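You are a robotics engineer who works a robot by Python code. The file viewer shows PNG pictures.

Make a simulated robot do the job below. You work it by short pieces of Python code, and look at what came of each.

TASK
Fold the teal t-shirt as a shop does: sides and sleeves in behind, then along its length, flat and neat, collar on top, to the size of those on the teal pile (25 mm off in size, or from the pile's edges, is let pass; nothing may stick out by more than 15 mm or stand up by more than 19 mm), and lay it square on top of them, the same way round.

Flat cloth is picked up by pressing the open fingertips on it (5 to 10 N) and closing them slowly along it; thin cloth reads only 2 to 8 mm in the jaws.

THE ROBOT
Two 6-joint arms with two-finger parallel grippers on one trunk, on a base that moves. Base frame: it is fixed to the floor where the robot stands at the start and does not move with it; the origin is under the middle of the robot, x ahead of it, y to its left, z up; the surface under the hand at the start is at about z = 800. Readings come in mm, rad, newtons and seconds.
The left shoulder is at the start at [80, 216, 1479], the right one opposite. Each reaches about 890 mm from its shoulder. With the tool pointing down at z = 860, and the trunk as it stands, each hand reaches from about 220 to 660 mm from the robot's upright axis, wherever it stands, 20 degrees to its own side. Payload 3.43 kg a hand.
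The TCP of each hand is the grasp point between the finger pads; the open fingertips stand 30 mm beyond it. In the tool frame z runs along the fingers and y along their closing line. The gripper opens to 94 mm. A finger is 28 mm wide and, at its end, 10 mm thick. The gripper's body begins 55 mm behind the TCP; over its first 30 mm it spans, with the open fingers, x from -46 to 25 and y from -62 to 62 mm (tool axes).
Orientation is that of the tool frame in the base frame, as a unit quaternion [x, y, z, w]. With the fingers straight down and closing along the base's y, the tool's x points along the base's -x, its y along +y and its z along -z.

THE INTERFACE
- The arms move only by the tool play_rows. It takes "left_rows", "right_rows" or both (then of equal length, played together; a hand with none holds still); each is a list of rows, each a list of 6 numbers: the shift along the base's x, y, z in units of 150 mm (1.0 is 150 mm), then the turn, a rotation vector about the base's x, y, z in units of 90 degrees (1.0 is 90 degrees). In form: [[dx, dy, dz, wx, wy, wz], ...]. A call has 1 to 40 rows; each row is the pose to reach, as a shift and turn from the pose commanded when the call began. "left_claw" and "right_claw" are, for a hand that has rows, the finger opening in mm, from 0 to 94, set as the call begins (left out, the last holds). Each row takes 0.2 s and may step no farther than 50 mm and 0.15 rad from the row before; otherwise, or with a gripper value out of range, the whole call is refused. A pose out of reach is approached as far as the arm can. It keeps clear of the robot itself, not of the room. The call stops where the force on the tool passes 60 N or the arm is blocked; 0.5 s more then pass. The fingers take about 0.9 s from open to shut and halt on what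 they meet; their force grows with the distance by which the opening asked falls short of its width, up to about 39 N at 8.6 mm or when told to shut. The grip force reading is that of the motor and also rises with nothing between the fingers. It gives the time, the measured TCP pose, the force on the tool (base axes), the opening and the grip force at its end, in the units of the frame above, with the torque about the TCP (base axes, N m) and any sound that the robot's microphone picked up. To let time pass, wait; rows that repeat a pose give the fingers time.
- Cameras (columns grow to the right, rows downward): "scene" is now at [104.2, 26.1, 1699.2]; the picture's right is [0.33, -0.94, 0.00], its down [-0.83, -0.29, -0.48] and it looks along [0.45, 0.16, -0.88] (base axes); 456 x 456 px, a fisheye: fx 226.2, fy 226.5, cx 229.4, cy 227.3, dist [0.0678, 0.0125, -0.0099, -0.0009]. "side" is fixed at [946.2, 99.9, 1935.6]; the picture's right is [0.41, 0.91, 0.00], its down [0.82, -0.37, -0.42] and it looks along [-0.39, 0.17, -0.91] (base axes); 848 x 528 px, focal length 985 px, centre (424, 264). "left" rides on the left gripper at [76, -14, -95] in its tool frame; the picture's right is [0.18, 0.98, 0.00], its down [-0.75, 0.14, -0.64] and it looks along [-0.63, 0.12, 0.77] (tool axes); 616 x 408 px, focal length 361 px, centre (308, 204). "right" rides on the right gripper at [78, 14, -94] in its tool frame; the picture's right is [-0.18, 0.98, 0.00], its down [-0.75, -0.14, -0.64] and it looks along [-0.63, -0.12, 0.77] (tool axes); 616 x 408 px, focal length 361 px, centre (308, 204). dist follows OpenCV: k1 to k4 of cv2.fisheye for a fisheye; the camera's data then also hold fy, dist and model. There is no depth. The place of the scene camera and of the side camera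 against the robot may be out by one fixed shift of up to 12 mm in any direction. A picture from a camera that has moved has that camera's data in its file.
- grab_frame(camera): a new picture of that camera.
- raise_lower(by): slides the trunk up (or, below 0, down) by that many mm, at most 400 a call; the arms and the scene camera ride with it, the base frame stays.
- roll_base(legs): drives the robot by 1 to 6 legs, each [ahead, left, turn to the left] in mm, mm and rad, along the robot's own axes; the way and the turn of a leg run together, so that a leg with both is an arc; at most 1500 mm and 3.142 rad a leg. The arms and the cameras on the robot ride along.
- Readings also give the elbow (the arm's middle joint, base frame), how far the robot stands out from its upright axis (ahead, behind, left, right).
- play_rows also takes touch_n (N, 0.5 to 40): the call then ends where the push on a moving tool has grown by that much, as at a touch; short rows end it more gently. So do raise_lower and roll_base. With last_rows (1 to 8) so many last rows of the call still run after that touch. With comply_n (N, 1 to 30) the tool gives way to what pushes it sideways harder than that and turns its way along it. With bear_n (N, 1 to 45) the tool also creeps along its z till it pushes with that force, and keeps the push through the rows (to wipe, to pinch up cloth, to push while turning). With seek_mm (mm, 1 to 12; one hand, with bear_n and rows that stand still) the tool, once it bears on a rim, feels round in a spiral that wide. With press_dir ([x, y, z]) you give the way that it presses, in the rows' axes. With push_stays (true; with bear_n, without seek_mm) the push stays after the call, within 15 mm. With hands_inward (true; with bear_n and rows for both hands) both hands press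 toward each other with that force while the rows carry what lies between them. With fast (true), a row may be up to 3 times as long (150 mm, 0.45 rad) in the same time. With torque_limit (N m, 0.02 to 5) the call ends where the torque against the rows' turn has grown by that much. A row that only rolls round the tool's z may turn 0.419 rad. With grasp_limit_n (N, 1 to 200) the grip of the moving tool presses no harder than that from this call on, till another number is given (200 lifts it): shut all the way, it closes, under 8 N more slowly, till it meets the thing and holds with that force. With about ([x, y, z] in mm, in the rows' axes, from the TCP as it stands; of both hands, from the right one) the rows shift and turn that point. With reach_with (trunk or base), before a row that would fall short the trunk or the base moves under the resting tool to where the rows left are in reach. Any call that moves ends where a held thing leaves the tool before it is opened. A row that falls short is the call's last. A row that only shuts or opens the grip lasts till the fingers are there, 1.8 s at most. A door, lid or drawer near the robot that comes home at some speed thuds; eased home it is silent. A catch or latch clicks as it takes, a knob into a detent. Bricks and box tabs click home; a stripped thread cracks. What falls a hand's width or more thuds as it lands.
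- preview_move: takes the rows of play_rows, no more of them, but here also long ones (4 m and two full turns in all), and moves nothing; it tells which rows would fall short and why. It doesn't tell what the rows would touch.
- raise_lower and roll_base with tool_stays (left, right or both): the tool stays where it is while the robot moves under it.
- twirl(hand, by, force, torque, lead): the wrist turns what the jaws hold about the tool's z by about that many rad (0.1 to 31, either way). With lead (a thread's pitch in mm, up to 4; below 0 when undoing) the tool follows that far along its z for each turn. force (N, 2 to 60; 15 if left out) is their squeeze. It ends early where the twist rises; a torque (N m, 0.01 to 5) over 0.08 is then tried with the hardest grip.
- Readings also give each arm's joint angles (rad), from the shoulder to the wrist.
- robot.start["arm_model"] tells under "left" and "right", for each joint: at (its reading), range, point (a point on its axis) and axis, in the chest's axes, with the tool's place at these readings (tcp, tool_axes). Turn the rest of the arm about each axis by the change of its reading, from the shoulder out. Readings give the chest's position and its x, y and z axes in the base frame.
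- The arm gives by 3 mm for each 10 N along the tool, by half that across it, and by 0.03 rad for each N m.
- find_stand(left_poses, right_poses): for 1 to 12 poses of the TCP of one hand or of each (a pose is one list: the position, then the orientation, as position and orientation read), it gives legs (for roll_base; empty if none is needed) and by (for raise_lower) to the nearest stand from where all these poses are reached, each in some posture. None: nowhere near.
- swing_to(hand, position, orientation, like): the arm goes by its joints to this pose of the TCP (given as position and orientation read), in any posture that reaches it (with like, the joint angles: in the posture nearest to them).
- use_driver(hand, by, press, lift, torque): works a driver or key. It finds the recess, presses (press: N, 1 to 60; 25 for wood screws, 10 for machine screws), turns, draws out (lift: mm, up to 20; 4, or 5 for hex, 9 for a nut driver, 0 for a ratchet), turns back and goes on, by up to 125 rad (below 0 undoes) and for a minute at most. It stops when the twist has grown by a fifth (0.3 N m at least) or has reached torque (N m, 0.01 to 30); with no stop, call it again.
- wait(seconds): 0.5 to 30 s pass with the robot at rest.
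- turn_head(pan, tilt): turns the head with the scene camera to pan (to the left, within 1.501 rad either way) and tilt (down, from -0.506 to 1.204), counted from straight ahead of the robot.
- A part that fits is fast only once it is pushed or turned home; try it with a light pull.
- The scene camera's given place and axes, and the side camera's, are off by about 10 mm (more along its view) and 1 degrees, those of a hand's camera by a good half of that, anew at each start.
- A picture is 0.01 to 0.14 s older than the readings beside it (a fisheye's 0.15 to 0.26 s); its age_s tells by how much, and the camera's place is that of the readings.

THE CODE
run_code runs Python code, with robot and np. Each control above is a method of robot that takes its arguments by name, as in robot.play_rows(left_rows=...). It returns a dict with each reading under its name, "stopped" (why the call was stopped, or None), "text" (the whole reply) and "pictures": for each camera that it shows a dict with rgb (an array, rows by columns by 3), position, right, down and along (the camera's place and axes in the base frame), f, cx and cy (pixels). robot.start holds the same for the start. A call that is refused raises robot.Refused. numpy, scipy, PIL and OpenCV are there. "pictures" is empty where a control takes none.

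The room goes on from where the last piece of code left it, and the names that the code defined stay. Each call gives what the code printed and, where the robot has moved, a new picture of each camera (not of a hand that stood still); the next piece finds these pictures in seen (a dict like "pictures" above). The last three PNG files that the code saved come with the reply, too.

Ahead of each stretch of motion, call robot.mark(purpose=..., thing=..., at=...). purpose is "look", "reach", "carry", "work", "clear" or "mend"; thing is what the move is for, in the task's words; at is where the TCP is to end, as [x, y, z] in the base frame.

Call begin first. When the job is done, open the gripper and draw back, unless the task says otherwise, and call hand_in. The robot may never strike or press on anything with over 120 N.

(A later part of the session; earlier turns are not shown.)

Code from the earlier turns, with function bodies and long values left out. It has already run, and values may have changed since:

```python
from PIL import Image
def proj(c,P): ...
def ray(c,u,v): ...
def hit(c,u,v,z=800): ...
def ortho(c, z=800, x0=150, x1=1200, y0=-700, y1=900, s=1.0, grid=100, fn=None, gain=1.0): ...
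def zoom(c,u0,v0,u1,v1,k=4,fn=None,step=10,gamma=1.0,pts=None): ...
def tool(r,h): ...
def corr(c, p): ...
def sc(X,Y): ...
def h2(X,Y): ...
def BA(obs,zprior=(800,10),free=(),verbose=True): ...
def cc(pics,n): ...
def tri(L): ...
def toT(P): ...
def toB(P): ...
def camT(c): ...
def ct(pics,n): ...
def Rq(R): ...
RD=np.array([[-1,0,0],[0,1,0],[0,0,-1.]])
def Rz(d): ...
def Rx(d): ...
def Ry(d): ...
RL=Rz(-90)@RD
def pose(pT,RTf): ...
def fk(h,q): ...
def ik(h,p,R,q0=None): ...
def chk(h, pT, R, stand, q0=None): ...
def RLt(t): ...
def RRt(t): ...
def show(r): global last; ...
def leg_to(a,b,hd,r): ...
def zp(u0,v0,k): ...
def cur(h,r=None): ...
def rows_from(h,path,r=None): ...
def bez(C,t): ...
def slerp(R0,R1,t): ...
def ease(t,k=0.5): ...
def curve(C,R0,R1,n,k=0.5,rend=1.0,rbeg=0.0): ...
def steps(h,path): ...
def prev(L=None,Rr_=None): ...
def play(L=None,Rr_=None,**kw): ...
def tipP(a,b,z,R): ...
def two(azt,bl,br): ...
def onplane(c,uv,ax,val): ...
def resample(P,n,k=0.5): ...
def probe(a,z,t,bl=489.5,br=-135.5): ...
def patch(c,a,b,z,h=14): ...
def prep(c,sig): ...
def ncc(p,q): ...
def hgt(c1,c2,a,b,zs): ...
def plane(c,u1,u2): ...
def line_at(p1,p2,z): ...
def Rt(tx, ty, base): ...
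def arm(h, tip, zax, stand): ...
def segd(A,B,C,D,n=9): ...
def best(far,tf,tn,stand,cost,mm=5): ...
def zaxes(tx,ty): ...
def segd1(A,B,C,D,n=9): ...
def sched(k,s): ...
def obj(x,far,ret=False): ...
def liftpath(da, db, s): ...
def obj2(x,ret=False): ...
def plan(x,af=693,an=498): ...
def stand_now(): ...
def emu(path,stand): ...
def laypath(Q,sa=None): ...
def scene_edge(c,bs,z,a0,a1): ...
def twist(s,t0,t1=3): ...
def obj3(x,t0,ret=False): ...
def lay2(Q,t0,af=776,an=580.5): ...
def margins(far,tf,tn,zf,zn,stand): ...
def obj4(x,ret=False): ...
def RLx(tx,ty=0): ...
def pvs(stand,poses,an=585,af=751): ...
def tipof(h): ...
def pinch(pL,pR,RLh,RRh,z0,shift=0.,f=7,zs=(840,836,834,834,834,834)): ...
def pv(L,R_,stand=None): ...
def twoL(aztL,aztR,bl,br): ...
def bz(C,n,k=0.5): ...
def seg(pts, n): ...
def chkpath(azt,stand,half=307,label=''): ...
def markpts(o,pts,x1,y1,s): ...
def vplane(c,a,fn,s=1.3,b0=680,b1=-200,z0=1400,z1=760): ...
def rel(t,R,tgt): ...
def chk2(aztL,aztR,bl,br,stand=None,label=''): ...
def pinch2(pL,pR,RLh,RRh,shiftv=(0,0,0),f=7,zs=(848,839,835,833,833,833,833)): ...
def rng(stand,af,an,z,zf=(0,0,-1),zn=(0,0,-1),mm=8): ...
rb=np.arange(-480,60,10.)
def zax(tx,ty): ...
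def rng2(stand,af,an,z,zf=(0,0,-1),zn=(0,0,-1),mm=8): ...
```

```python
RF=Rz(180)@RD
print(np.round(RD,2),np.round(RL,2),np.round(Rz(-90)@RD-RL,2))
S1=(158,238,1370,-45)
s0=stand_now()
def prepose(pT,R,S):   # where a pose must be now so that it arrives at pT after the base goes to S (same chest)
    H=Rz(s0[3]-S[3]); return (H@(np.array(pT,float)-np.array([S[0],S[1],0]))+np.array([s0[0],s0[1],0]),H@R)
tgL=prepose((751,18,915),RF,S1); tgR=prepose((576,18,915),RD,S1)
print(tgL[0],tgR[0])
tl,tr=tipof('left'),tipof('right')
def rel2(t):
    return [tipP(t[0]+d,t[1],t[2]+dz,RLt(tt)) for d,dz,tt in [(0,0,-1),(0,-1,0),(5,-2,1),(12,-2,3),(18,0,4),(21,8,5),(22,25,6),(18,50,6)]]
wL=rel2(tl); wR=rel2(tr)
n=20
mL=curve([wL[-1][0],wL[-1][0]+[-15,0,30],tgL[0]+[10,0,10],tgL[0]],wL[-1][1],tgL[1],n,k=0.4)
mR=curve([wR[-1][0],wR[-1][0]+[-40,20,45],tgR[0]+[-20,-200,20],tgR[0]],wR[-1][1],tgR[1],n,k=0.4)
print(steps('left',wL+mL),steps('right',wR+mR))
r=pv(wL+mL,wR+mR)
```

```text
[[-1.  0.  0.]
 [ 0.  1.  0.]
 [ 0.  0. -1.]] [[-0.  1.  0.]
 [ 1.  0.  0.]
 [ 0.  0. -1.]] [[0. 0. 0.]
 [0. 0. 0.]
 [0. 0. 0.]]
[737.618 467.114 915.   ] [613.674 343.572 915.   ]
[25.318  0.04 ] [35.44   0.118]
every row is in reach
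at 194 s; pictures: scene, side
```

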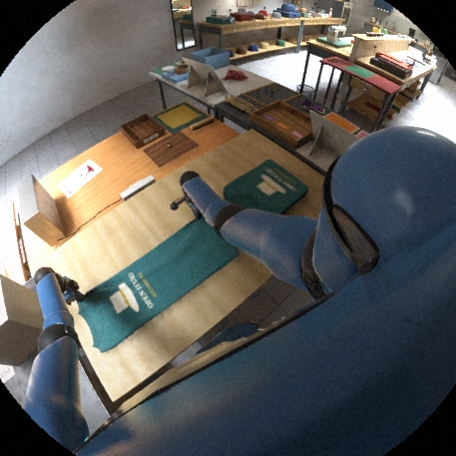

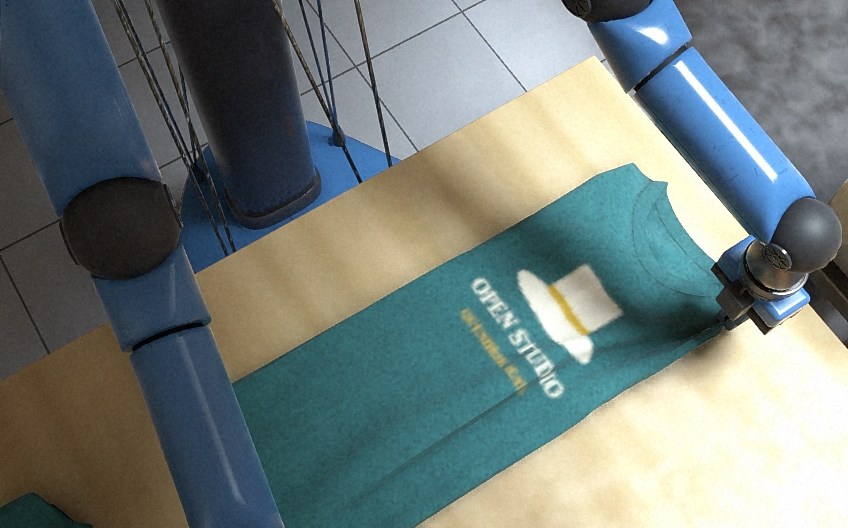

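```python
robot.mark(purpose='clear',thing='teal t-shirt (far fold)',at=list(map(float,toB(wL[-1][0]))))
r=play(wL,wR,left_claw=28,right_claw=28)
robot.mark(purpose='reach',thing='teal t-shirt (across the strip, near the hem)',at=list(map(float,toB([751,18,860]))))
r=play(mL,mR,left_claw=60,right_claw=60)
r=robot.roll_base(legs=[leg_to(157,238,-45,last)]); show(r)
if r['stopped'] is None:
    r=robot.raise_lower(by=float(1370-last['chest position'][2])); show(r)
    r=robot.turn_head(pan=0.3,tilt=1.0); show(r)
```

```text
t 196.7 stopped None
left T [805.7 506.2 896.6] zax [ 0.11 -0.   -0.99] F [ 0.7  0.3 -0.2] gap 28.3 grip 0.0 q [0.159, 0.585, 0.0, 0.967, 0.017, -1.447, -1.728]
right T [ 797.3 -103.9  895.4] zax [ 0.1 -0.  -1. ] F [ 0.1  0.1 -0.7] gap 27.6 grip 0.1 q [0.171, 0.574, 0.0, 0.984, 0.016, -1.459, 1.398]
base T [162.3 204.3] head -0.09 chest z 1425.2
t 201.8 stopped None
left T [737.3 466.8 914.4] zax [-0.  0. -1.] F [-1.4  0.9 -0.1] gap 60.3 grip 0.1 q [0.094, 0.41, 0.0, 1.314, 0.0, -1.73, -2.443]
right T [614.  343.1 915.3] zax [-0.01 -0.   -1.  ] F [ 0.2 -0.6  0.3] gap 59.5 grip 0.2 q [-0.759, 0.461, 0.0, 1.237, 0.002, -1.702, -0.033]
base T [162.3 204.3] head -0.09 chest z 1425.2
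t 204.7 stopped None
left T [746.8  16.6 914.4] zax [-0.  0. -1.] F [ 0.1 -0.2 -0.3] gap 60.3 grip 0.1 q [0.094, 0.408, 0.0, 1.316, 0.0, -1.73, -2.443]
right T [572.1  16.2 915.5] zax [-0.01  0.   -1.  ] F [ 0.7 -1.1  0. ] gap 59.5 grip 0.1 q [-0.759, 0.461, 0.0, 1.237, 0.002, -1.702, -0.031]
base T [156.7 243.1] head -45.47 chest z 1425.2
t 205.9 stopped None
left T [746.5  16.4 859.7] zax [-0.  0. -1.] F [ 1.5  1.3 -0.1] gap 60.3 grip 0.0 q [0.093, 0.408, 0.0, 1.316, -0.002, -1.731, -2.443]
right T [572.7  16.1 860.9] zax [-0.01  0.   -1.  ] F [ 1.8 -0.2 -1.9] gap 59.5 grip 0.2 q [-0.759, 0.463, 0.0, 1.236, 0.002, -1.703, -0.033]
base T [156.7 243.1] head -45.47 chest z 1370.0
t 207.6 stopped None
left T [746.8  16.4 859.1] zax [-0.  0. -1.] F [ 1.5  1.3 -0.1] gap 60.3 grip 0.0 q [0.093, 0.408, 0.0, 1.316, -0.002, -1.73, -2.443]
right T [572.8  16.1 860.4] zax [-0.01  0.   -1.  ] F [ 1.7 -0.1 -1.9] gap 59.5 grip 0.1 q [-0.759, 0.463, 0.0, 1.236, 0.002, -1.702, -0.033]
base T [156.7 243.1] head -45.47 chest z 1370.0
at 208 s; pictures: scene, right, left, side
```

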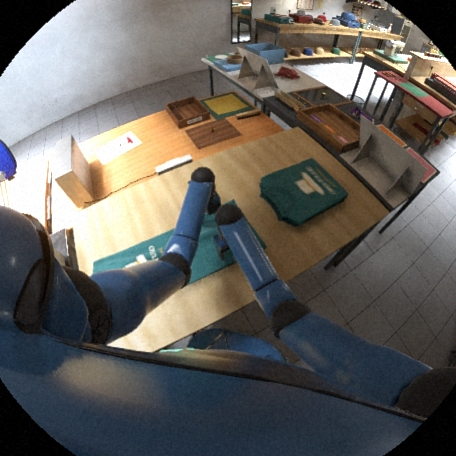

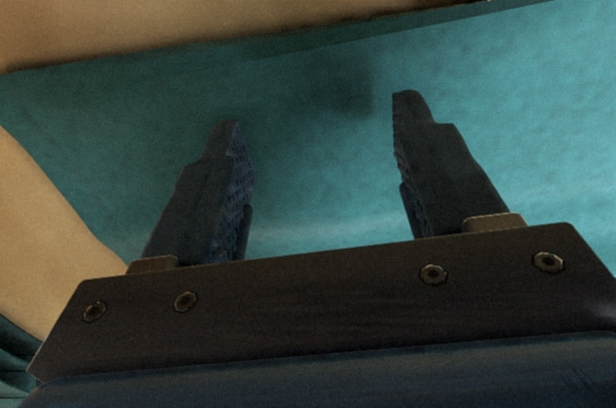

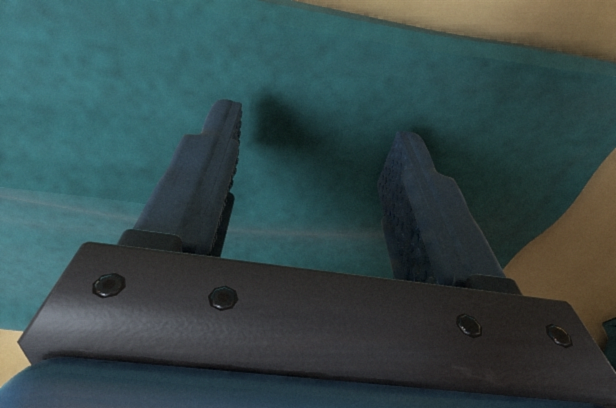

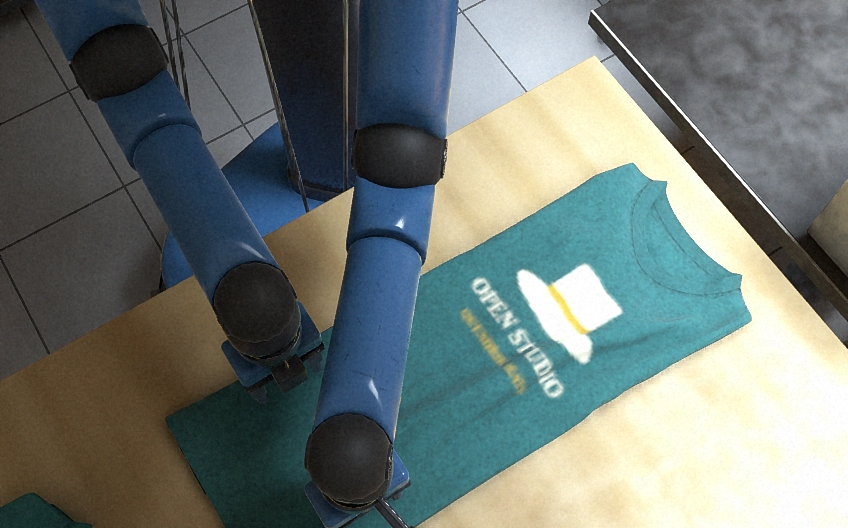

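```python
o=ortho(ct(seen,'side'),z=806,x0=470,x1=850,y0=-200,y1=650,s=1.7,grid=50,fn='o1.png')
oL=ortho(ct(seen,'left'),z=807,x0=480,x1=850,y0=-170,y1=170,s=2.0,grid=50,gain=2.0)
oL=markpts(oL,[(751,18),(751,48),(751,-12)],850,170,2.0)
oR=ortho(ct(seen,'right'),z=807,x0=480,x1=850,y0=-170,y1=170,s=2.0,grid=50,gain=1.6)
oR=markpts(oR,[(576,18),(576,48),(576,-12)],850,170,2.0)
Image.fromarray(np.hstack([oL,oR])).save('o2.png')
o=ortho(ct(seen,'scene'),z=806,x0=450,x1=900,y0=-700,y1=650,s=1.1,grid=50,fn='o3.png',gain=1.3)
```

```text
at 208 s; pictures: o1.png, o2.png, o3.png
```

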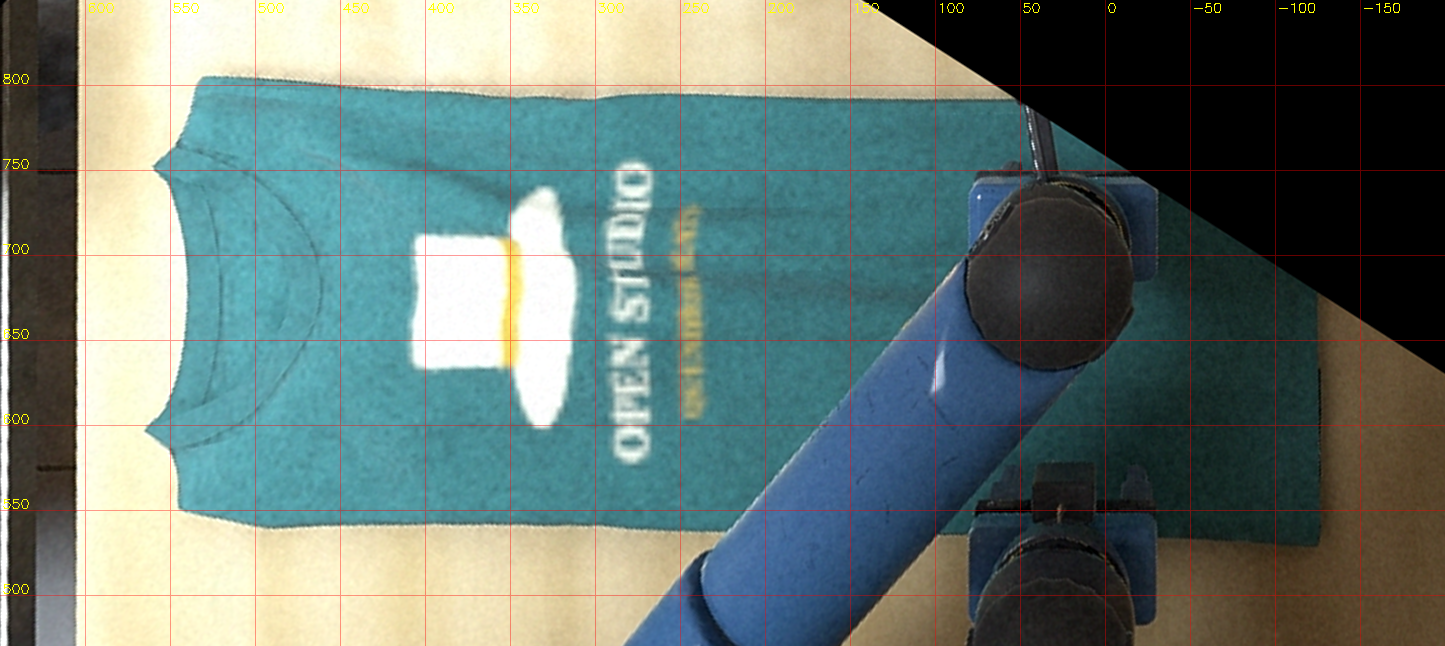

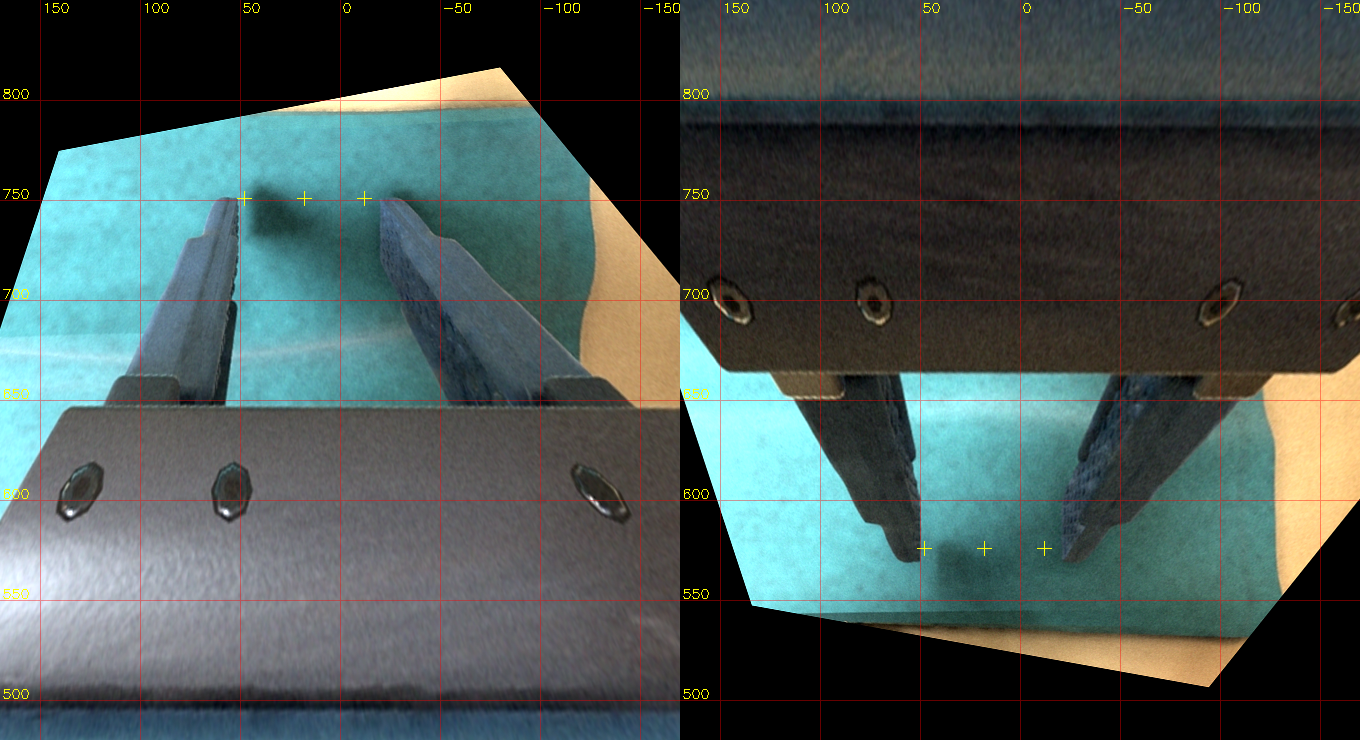

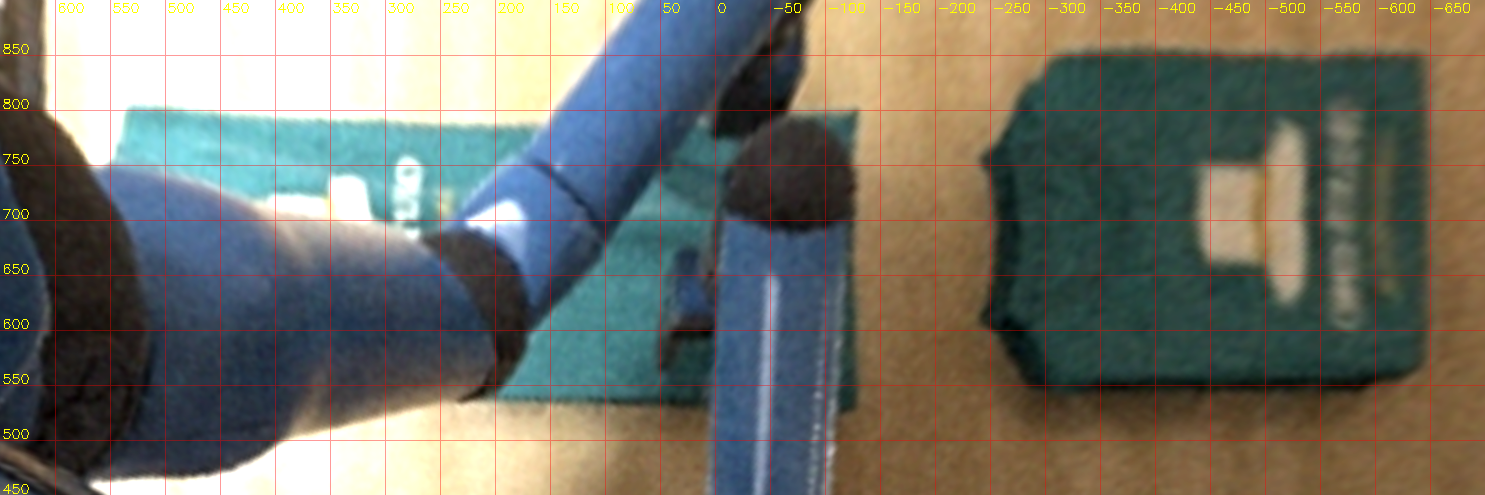

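```python
robot.mark(purpose='reach',thing='teal t-shirt (across the strip, near the hem)',at=list(map(float,toB([754,18,836]))))
pinch2((754,18),(575,18),RF,RD,zs=(850,842,838,836,836,836,836))
```

```text
t 209.2 stopped None
left T [754.1  18.5 833.9] zax [ 0.01 -0.   -1.  ] F [1.3 0.5 7.4] gap 60.3 grip 0.2 q [0.106, 0.421, 0.0, 1.213, -0.002, -1.632, -2.456]
right T [574.8  18.7 834.4] zax [ 0.01 -0.   -1.  ] F [-0.3 -2.9  8.3] gap 59.5 grip 0.1 q [-0.764, 0.468, 0.0, 1.143, -0.003, -1.604, -0.026]
base T [156.7 243.1] head -45.47 chest z 1370.0
t 213.3 stopped None
left T [754.4  17.9 834.1] zax [-0. -0. -1.] F [-0.9 -1.2  6.9] gap 6.6 grip 29.7 q [0.108, 0.428, 0.0, 1.206, 0.005, -1.635, -2.461]
right T [575.1  18.4 834.6] zax [ 0.  0. -1.] F [-0.3 -0.8  7.3] gap 5.7 grip 23.7 q [-0.761, 0.469, 0.0, 1.14, 0.005, -1.606, -0.03]
base T [156.7 243.1] head -45.47 chest z 1370.1
at 213 s; pictures: scene, right, left, side
```

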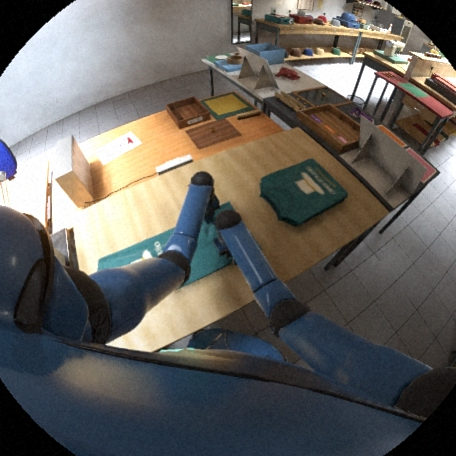

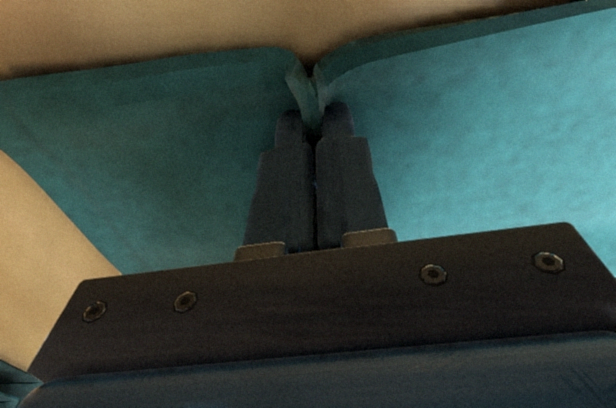

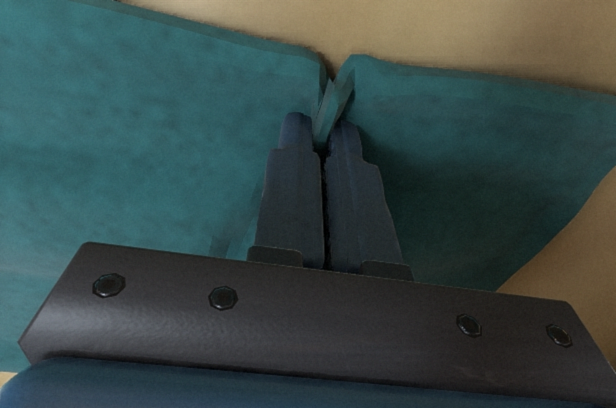

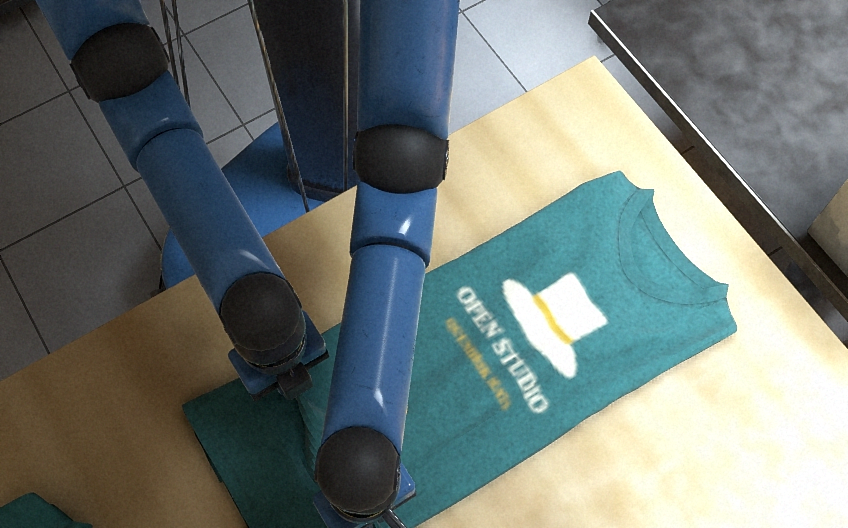

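```python
def xp(Q,af,an):
    # Q rows: b,z,txf,tyf,txn,tyn ; af/an arrays or scalars
    af=np.broadcast_to(af,len(Q)); an=np.broadcast_to(an,len(Q))
    return [tipP(a,q[0],q[1],Rt(q[2],q[3],RF)) for a,q in zip(af,Q)],[tipP(a,q[0],q[1],Rt(q[4],q[5],RD)) for a,q in zip(an,Q)]
U=resample([(18,804,0,0,0,0),(20,850,-2,0,0,3),(30,943,-10,4,0,12)],8,0.5)
D=resample([(30,943,-10,4,0,12),(10,928,-10,4,0,11),(-92,822,-4,2,0,0)],10,0.5)
afU=754.4+8*np.clip(np.arange(1,9)/4,0,1)
L1_,R1_=xp(U,afU,575); L2_,R2_=xp(D,762.4,575)
print(steps('left',L1_+L2_),steps('right',R1_+R2_))
r=pv(L1_+L2_,R1_+R2_)
# stage 2 check
Q=[(-92,860,-4,2,0,0),(0,880,0,0,0,0),(71,850,0,0,0,0),(71,805,0,0,0,0),(50,860,-3,1,0,4),(0,930,-9,4,0,11),(-60,978,-15,8,0,18)]
La,Ra=xp(Q,np.array([762,757,755,755,762,770,770.]),578)
r=pv(L1_+L2_+La,R1_+R2_+Ra)
```

```text
[21.658  0.036] [21.484  0.036]
every row is in reach
every row is in reach
at 213 s; pictures: scene, side
```

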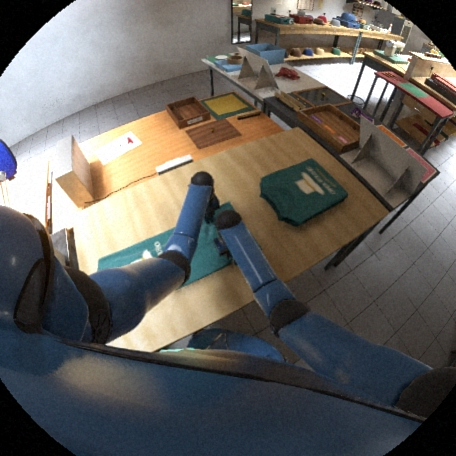

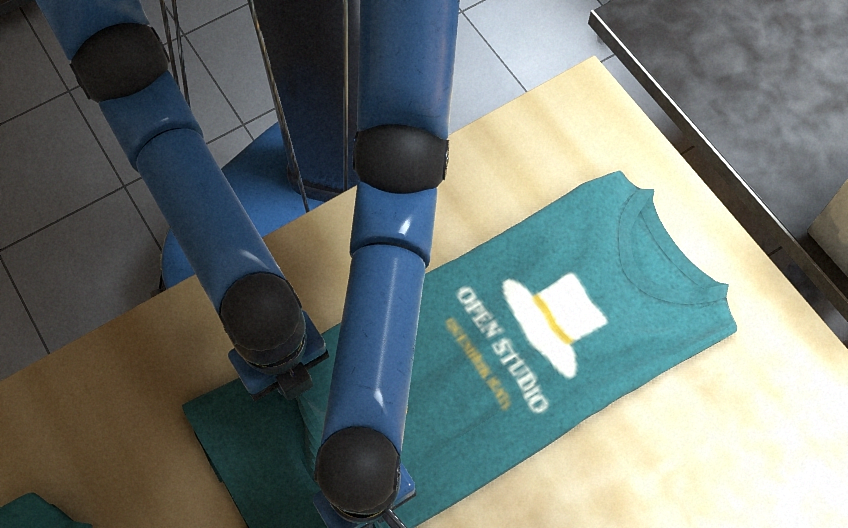

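```python
robot.mark(purpose='work',thing='teal t-shirt (turn the hem end under)',at=list(map(float,toB(L1_[-1][0]))))
r=play(L1_,R1_,left_claw=0,right_claw=0,grasp_limit_n=200)
```

```text
t 215.5 stopped None
left T [759.8  35.6 969.1] zax [ 0.07 -0.17 -0.98] F [ 1.   0.2 -1. ] gap 6.5 grip 29.1 q [0.18, 0.377, 0.0, 1.707, 0.103, -1.929, -2.48]
right T [568.7  29.7 968.3] zax [ 0.2  -0.   -0.98] F [-0.   1.4 -0.7] gap 5.1 grip 39.1 q [-0.789, 0.389, 0.0, 1.684, -0.005, -1.871, 0.002]
base T [156.7 243.1] head -45.47 chest z 1370.0
at 216 s; pictures: scene, right, left, side
```

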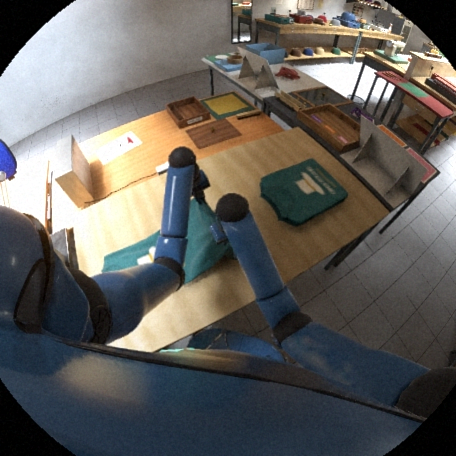

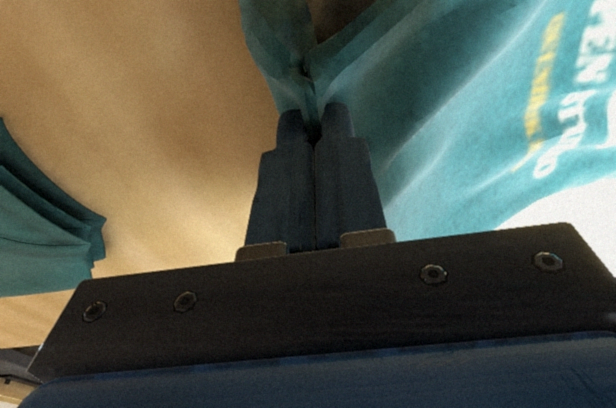

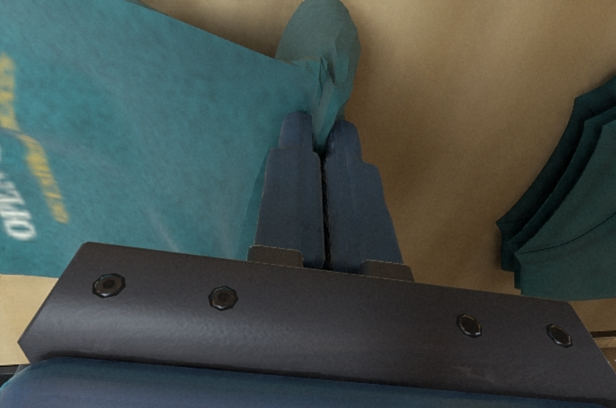

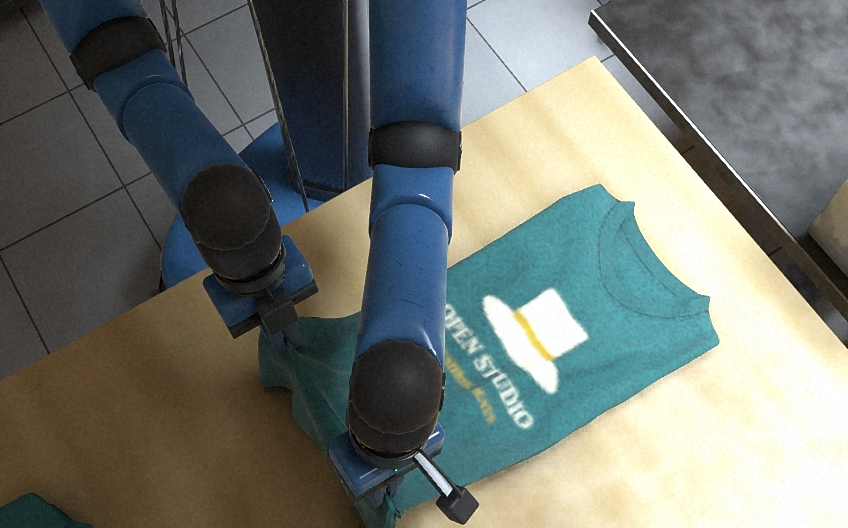

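```python
g=robot.grab_frame(camera='side'); S=g['pictures']
def gam(im,g=0.6): return Image.fromarray((255*(np.array(im)/255.)**g).astype(np.uint8))
gam(Image.fromarray(S['side']['rgb']).crop((220,270,480,528)).resize((1040,1032),Image.LANCZOS)).save('o1.png')
g2=robot.grab_frame(camera='left')['pictures']; g3=robot.grab_frame(camera='right')['pictures']
a=gam(Image.fromarray(g2['left']['rgb']).crop((200,0,420,200)).resize((770,700),Image.LANCZOS)); b=gam(Image.fromarray(g3['right']['rgb']).crop((200,0,420,200)).resize((770,700),Image.LANCZOS))
Image.fromarray(np.hstack([np.array(a),np.array(b)])).save('o2.png')
c=ct(S,'side')
for uv in [(260,385),(293,388),(293,420),(358,522),(395,526)]:
    print(uv,[np.round(hit(c,uv,z)) for z in (800,820,840)])
```

```text
Traceback (most recent call last):
  File "code118", line 10, in <module>
    print(uv,[np.round(hit(c,uv,z)) for z in (800,820,840)])
                       ~~~^^^^^^^^
  File "code2", line 20, in hit
    d=ray(c,u,v); return c['position']+d*(z-c['position'][2])/d[2]
  File "code2", line 17, in ray
    d=(u-c['cx'])/c['f']*c['right']+(v-c['cy'])/c['f']*c['down']+c['along']
       ~^~~~~~~~
TypeError: unsupported operand type(s) for -: 'tuple' and 'float'
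at 217 s; pictures: o1.png, o2.png
```

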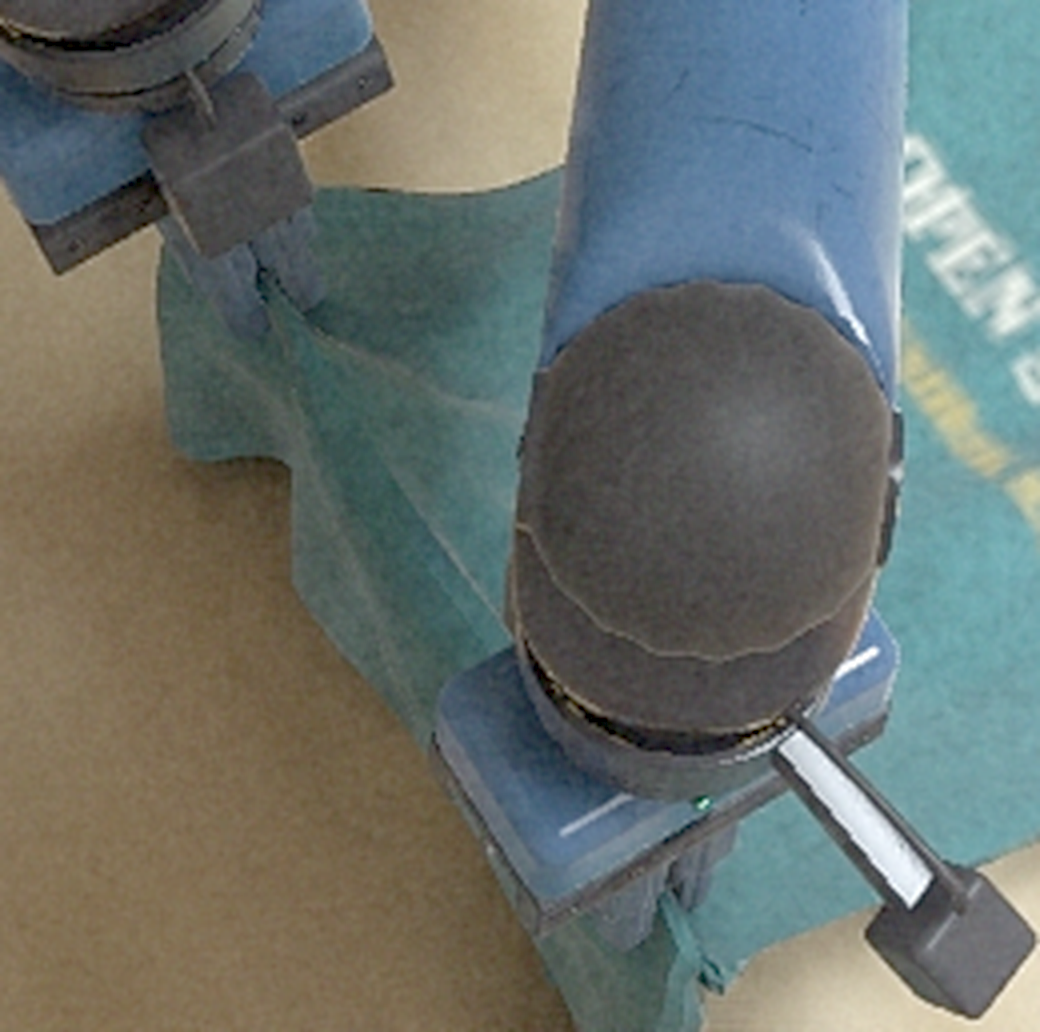

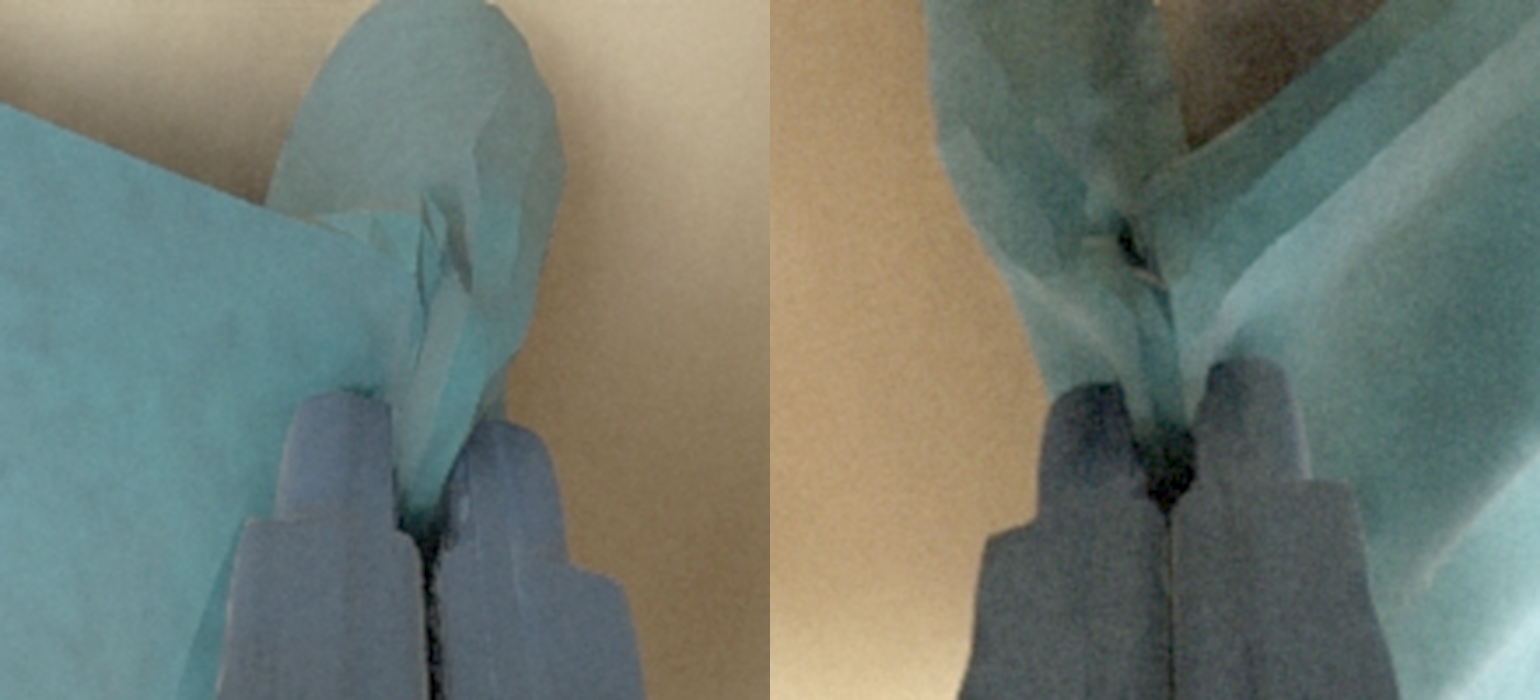

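```python
c=ct(S,'side')
for uv in [(261,380),(268,385),(292,386),(293,415),(330,457),(358,520),(395,526)]:
    print(uv,[np.round(hit(c,uv[0],uv[1],z)) for z in (800,820,840)])
print(tipof('left'),tipof('right'))
o=ortho(ct(S,'side'),z=806,x0=470,x1=850,y0=-200,y1=650,s=1.7,grid=50,fn='o1.png')
```

```text
(261, 380) [array([548.,  -8., 800.]), array([555.,  -9., 820.]), array([562.,  -9., 840.])]
(268, 385) [array([557.,  -4., 800.]), array([565.,  -5., 820.]), array([572.,  -5., 840.])]
(292, 386) [array([574.,  19., 800.]), array([581.,  18., 820.]), array([588.,  17., 840.])]
(293, 415) [array([605.,   3., 800.]), array([612.,   2., 820.]), array([618.,   1., 840.])]
(330, 457) [array([672.,  14., 800.]), array([677.,  13., 820.]), array([682.,  12., 840.])]
(358, 520) [array([750.,   5., 800.]), array([754.,   4., 820.]), array([758.,   3., 840.])]
(395, 526) [array([778.,  36., 800.]), array([782.,  35., 820.]), array([785.,  33., 840.])]
[761.978  30.606 939.595] [574.648  29.612 938.901]
at 217 s; pictures: o1.png
```

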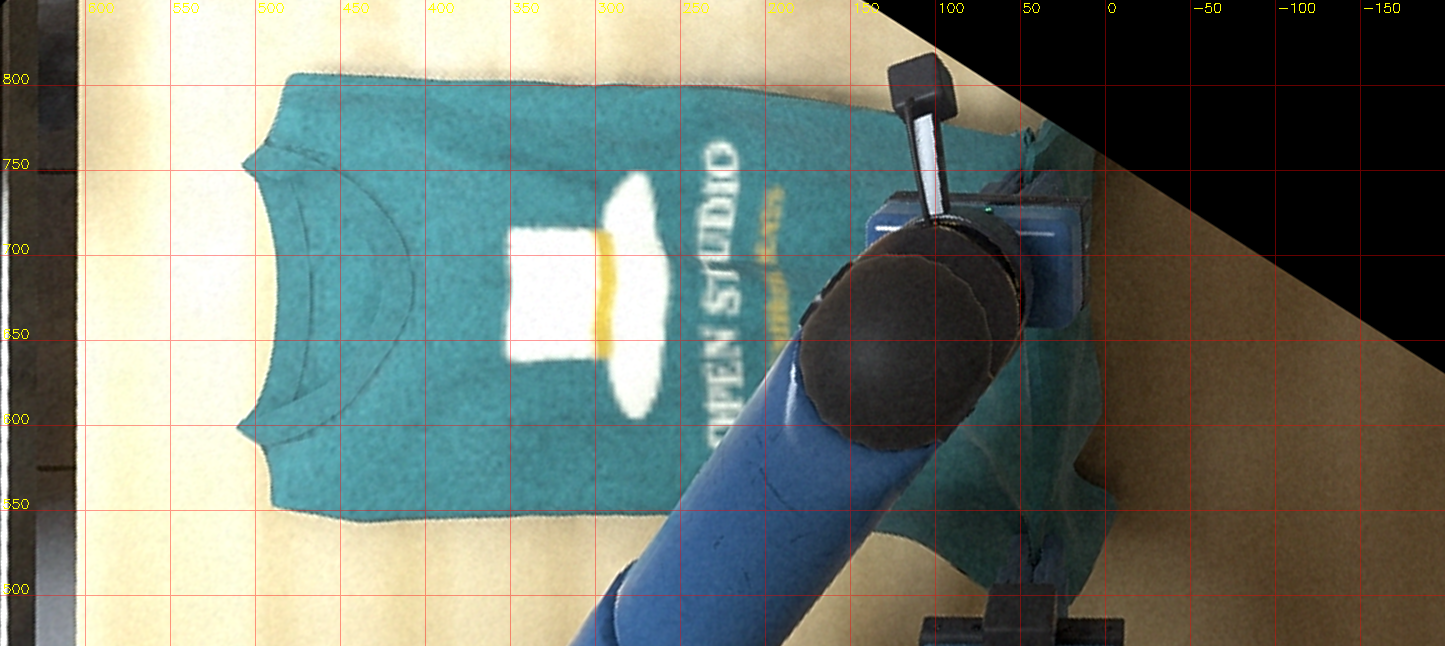

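```python
Q=np.vstack([[(27,950,-11,6,0,12),(19,960,-12,7,0,12),(8,963,-13,8,0,11)],resample([(8,963,-13,8,0,11),(-12,946,-13,8,1,7),(-55,898,-12,8,2,1),(-122,824,-12,6,2,0)],10,0.3)])
L2_,R2_=xp(Q,763,574.5)
print(steps('left',L2_),steps('right',R2_))
r=pv(L2_,R2_)
if 'every row' in r['text']:
    robot.mark(purpose='work',thing='teal t-shirt (turn the hem end under)',at=list(map(float,toB(L2_[-1][0]))))
    r=play(L2_,R2_)
```

```text
[21.859  0.042] [21.89   0.041]
every row is in reach
t 219.7 stopped None
left T [ 760.1 -115.5  853.2] zax [ 0.11 -0.21 -0.97] F [0.1 0.6 0.5] gap 6.5 grip 28.9 q [-0.042, 0.595, 0.0, 0.97, 0.059, -1.332, -2.306]
right T [ 573.7 -122.4  853.9] zax [ 0.01  0.03 -1.  ] F [-0.4  0.1 -0.1] gap 5.1 grip 39.3 q [-0.485, 0.539, 0.0, 1.087, 0.033, -1.627, -0.305]
base T [156.7 243.1] head -45.47 chest z 1370.1
at 220 s; pictures: scene, right, left, side
```

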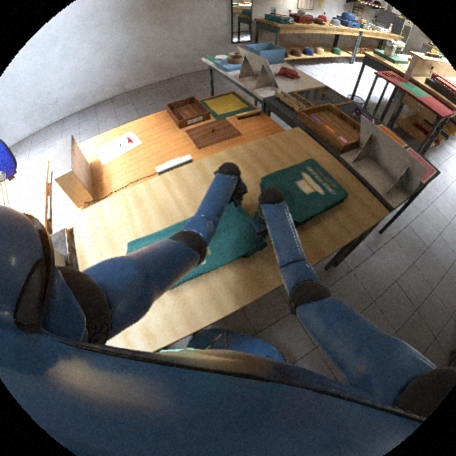

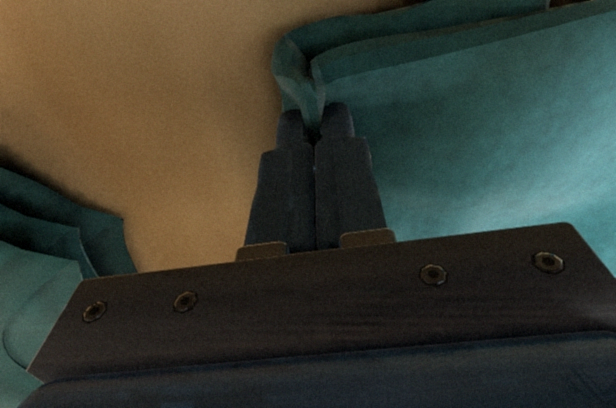

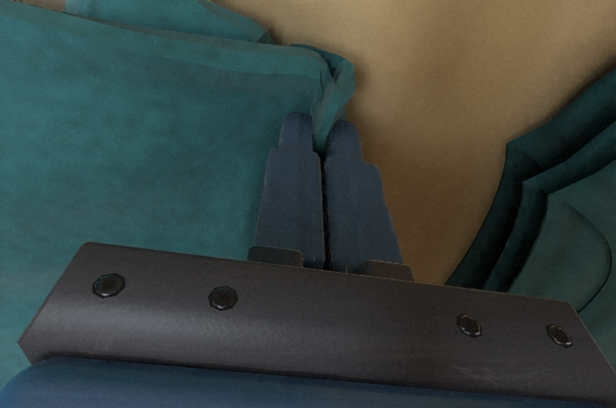

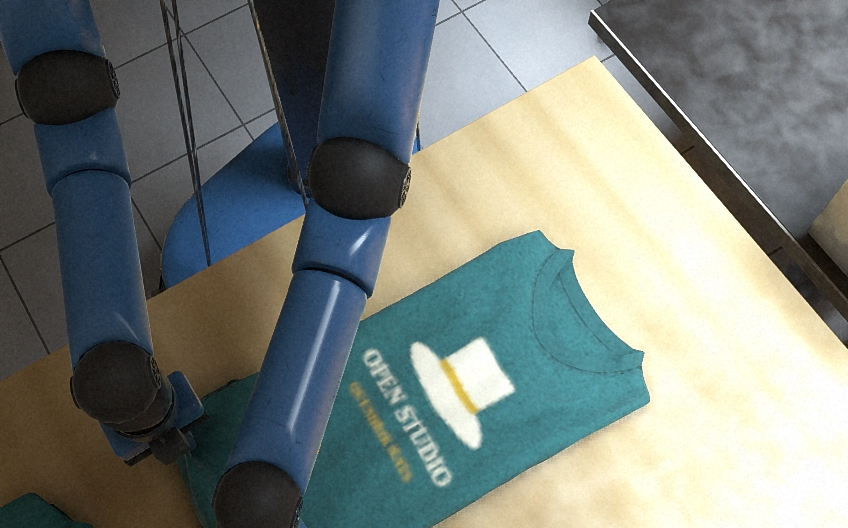

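```python
o=ortho(ct(seen,'side'),z=806,x0=470,x1=850,y0=-200,y1=500,s=2,grid=50,fn='o1.png')
oL=ortho(ct(seen,'left'),z=808,x0=640,x1=860,y0=-200,y1=80,s=2.6,grid=50,gain=2.0)
oR=ortho(ct(seen,'right'),z=808,x0=470,x1=690,y0=-200,y1=80,s=2.6,grid=50,gain=1.8)
Image.fromarray(np.hstack([oL,oR])).save('o2.png')
o=ortho(ct(seen,'scene'),z=806,x0=450,x1=900,y0=-300,y1=500,s=1.6,grid=50,fn='o3.png',gain=1.5)
```

```text
at 220 s; pictures: o1.png, o2.png, o3.png
```

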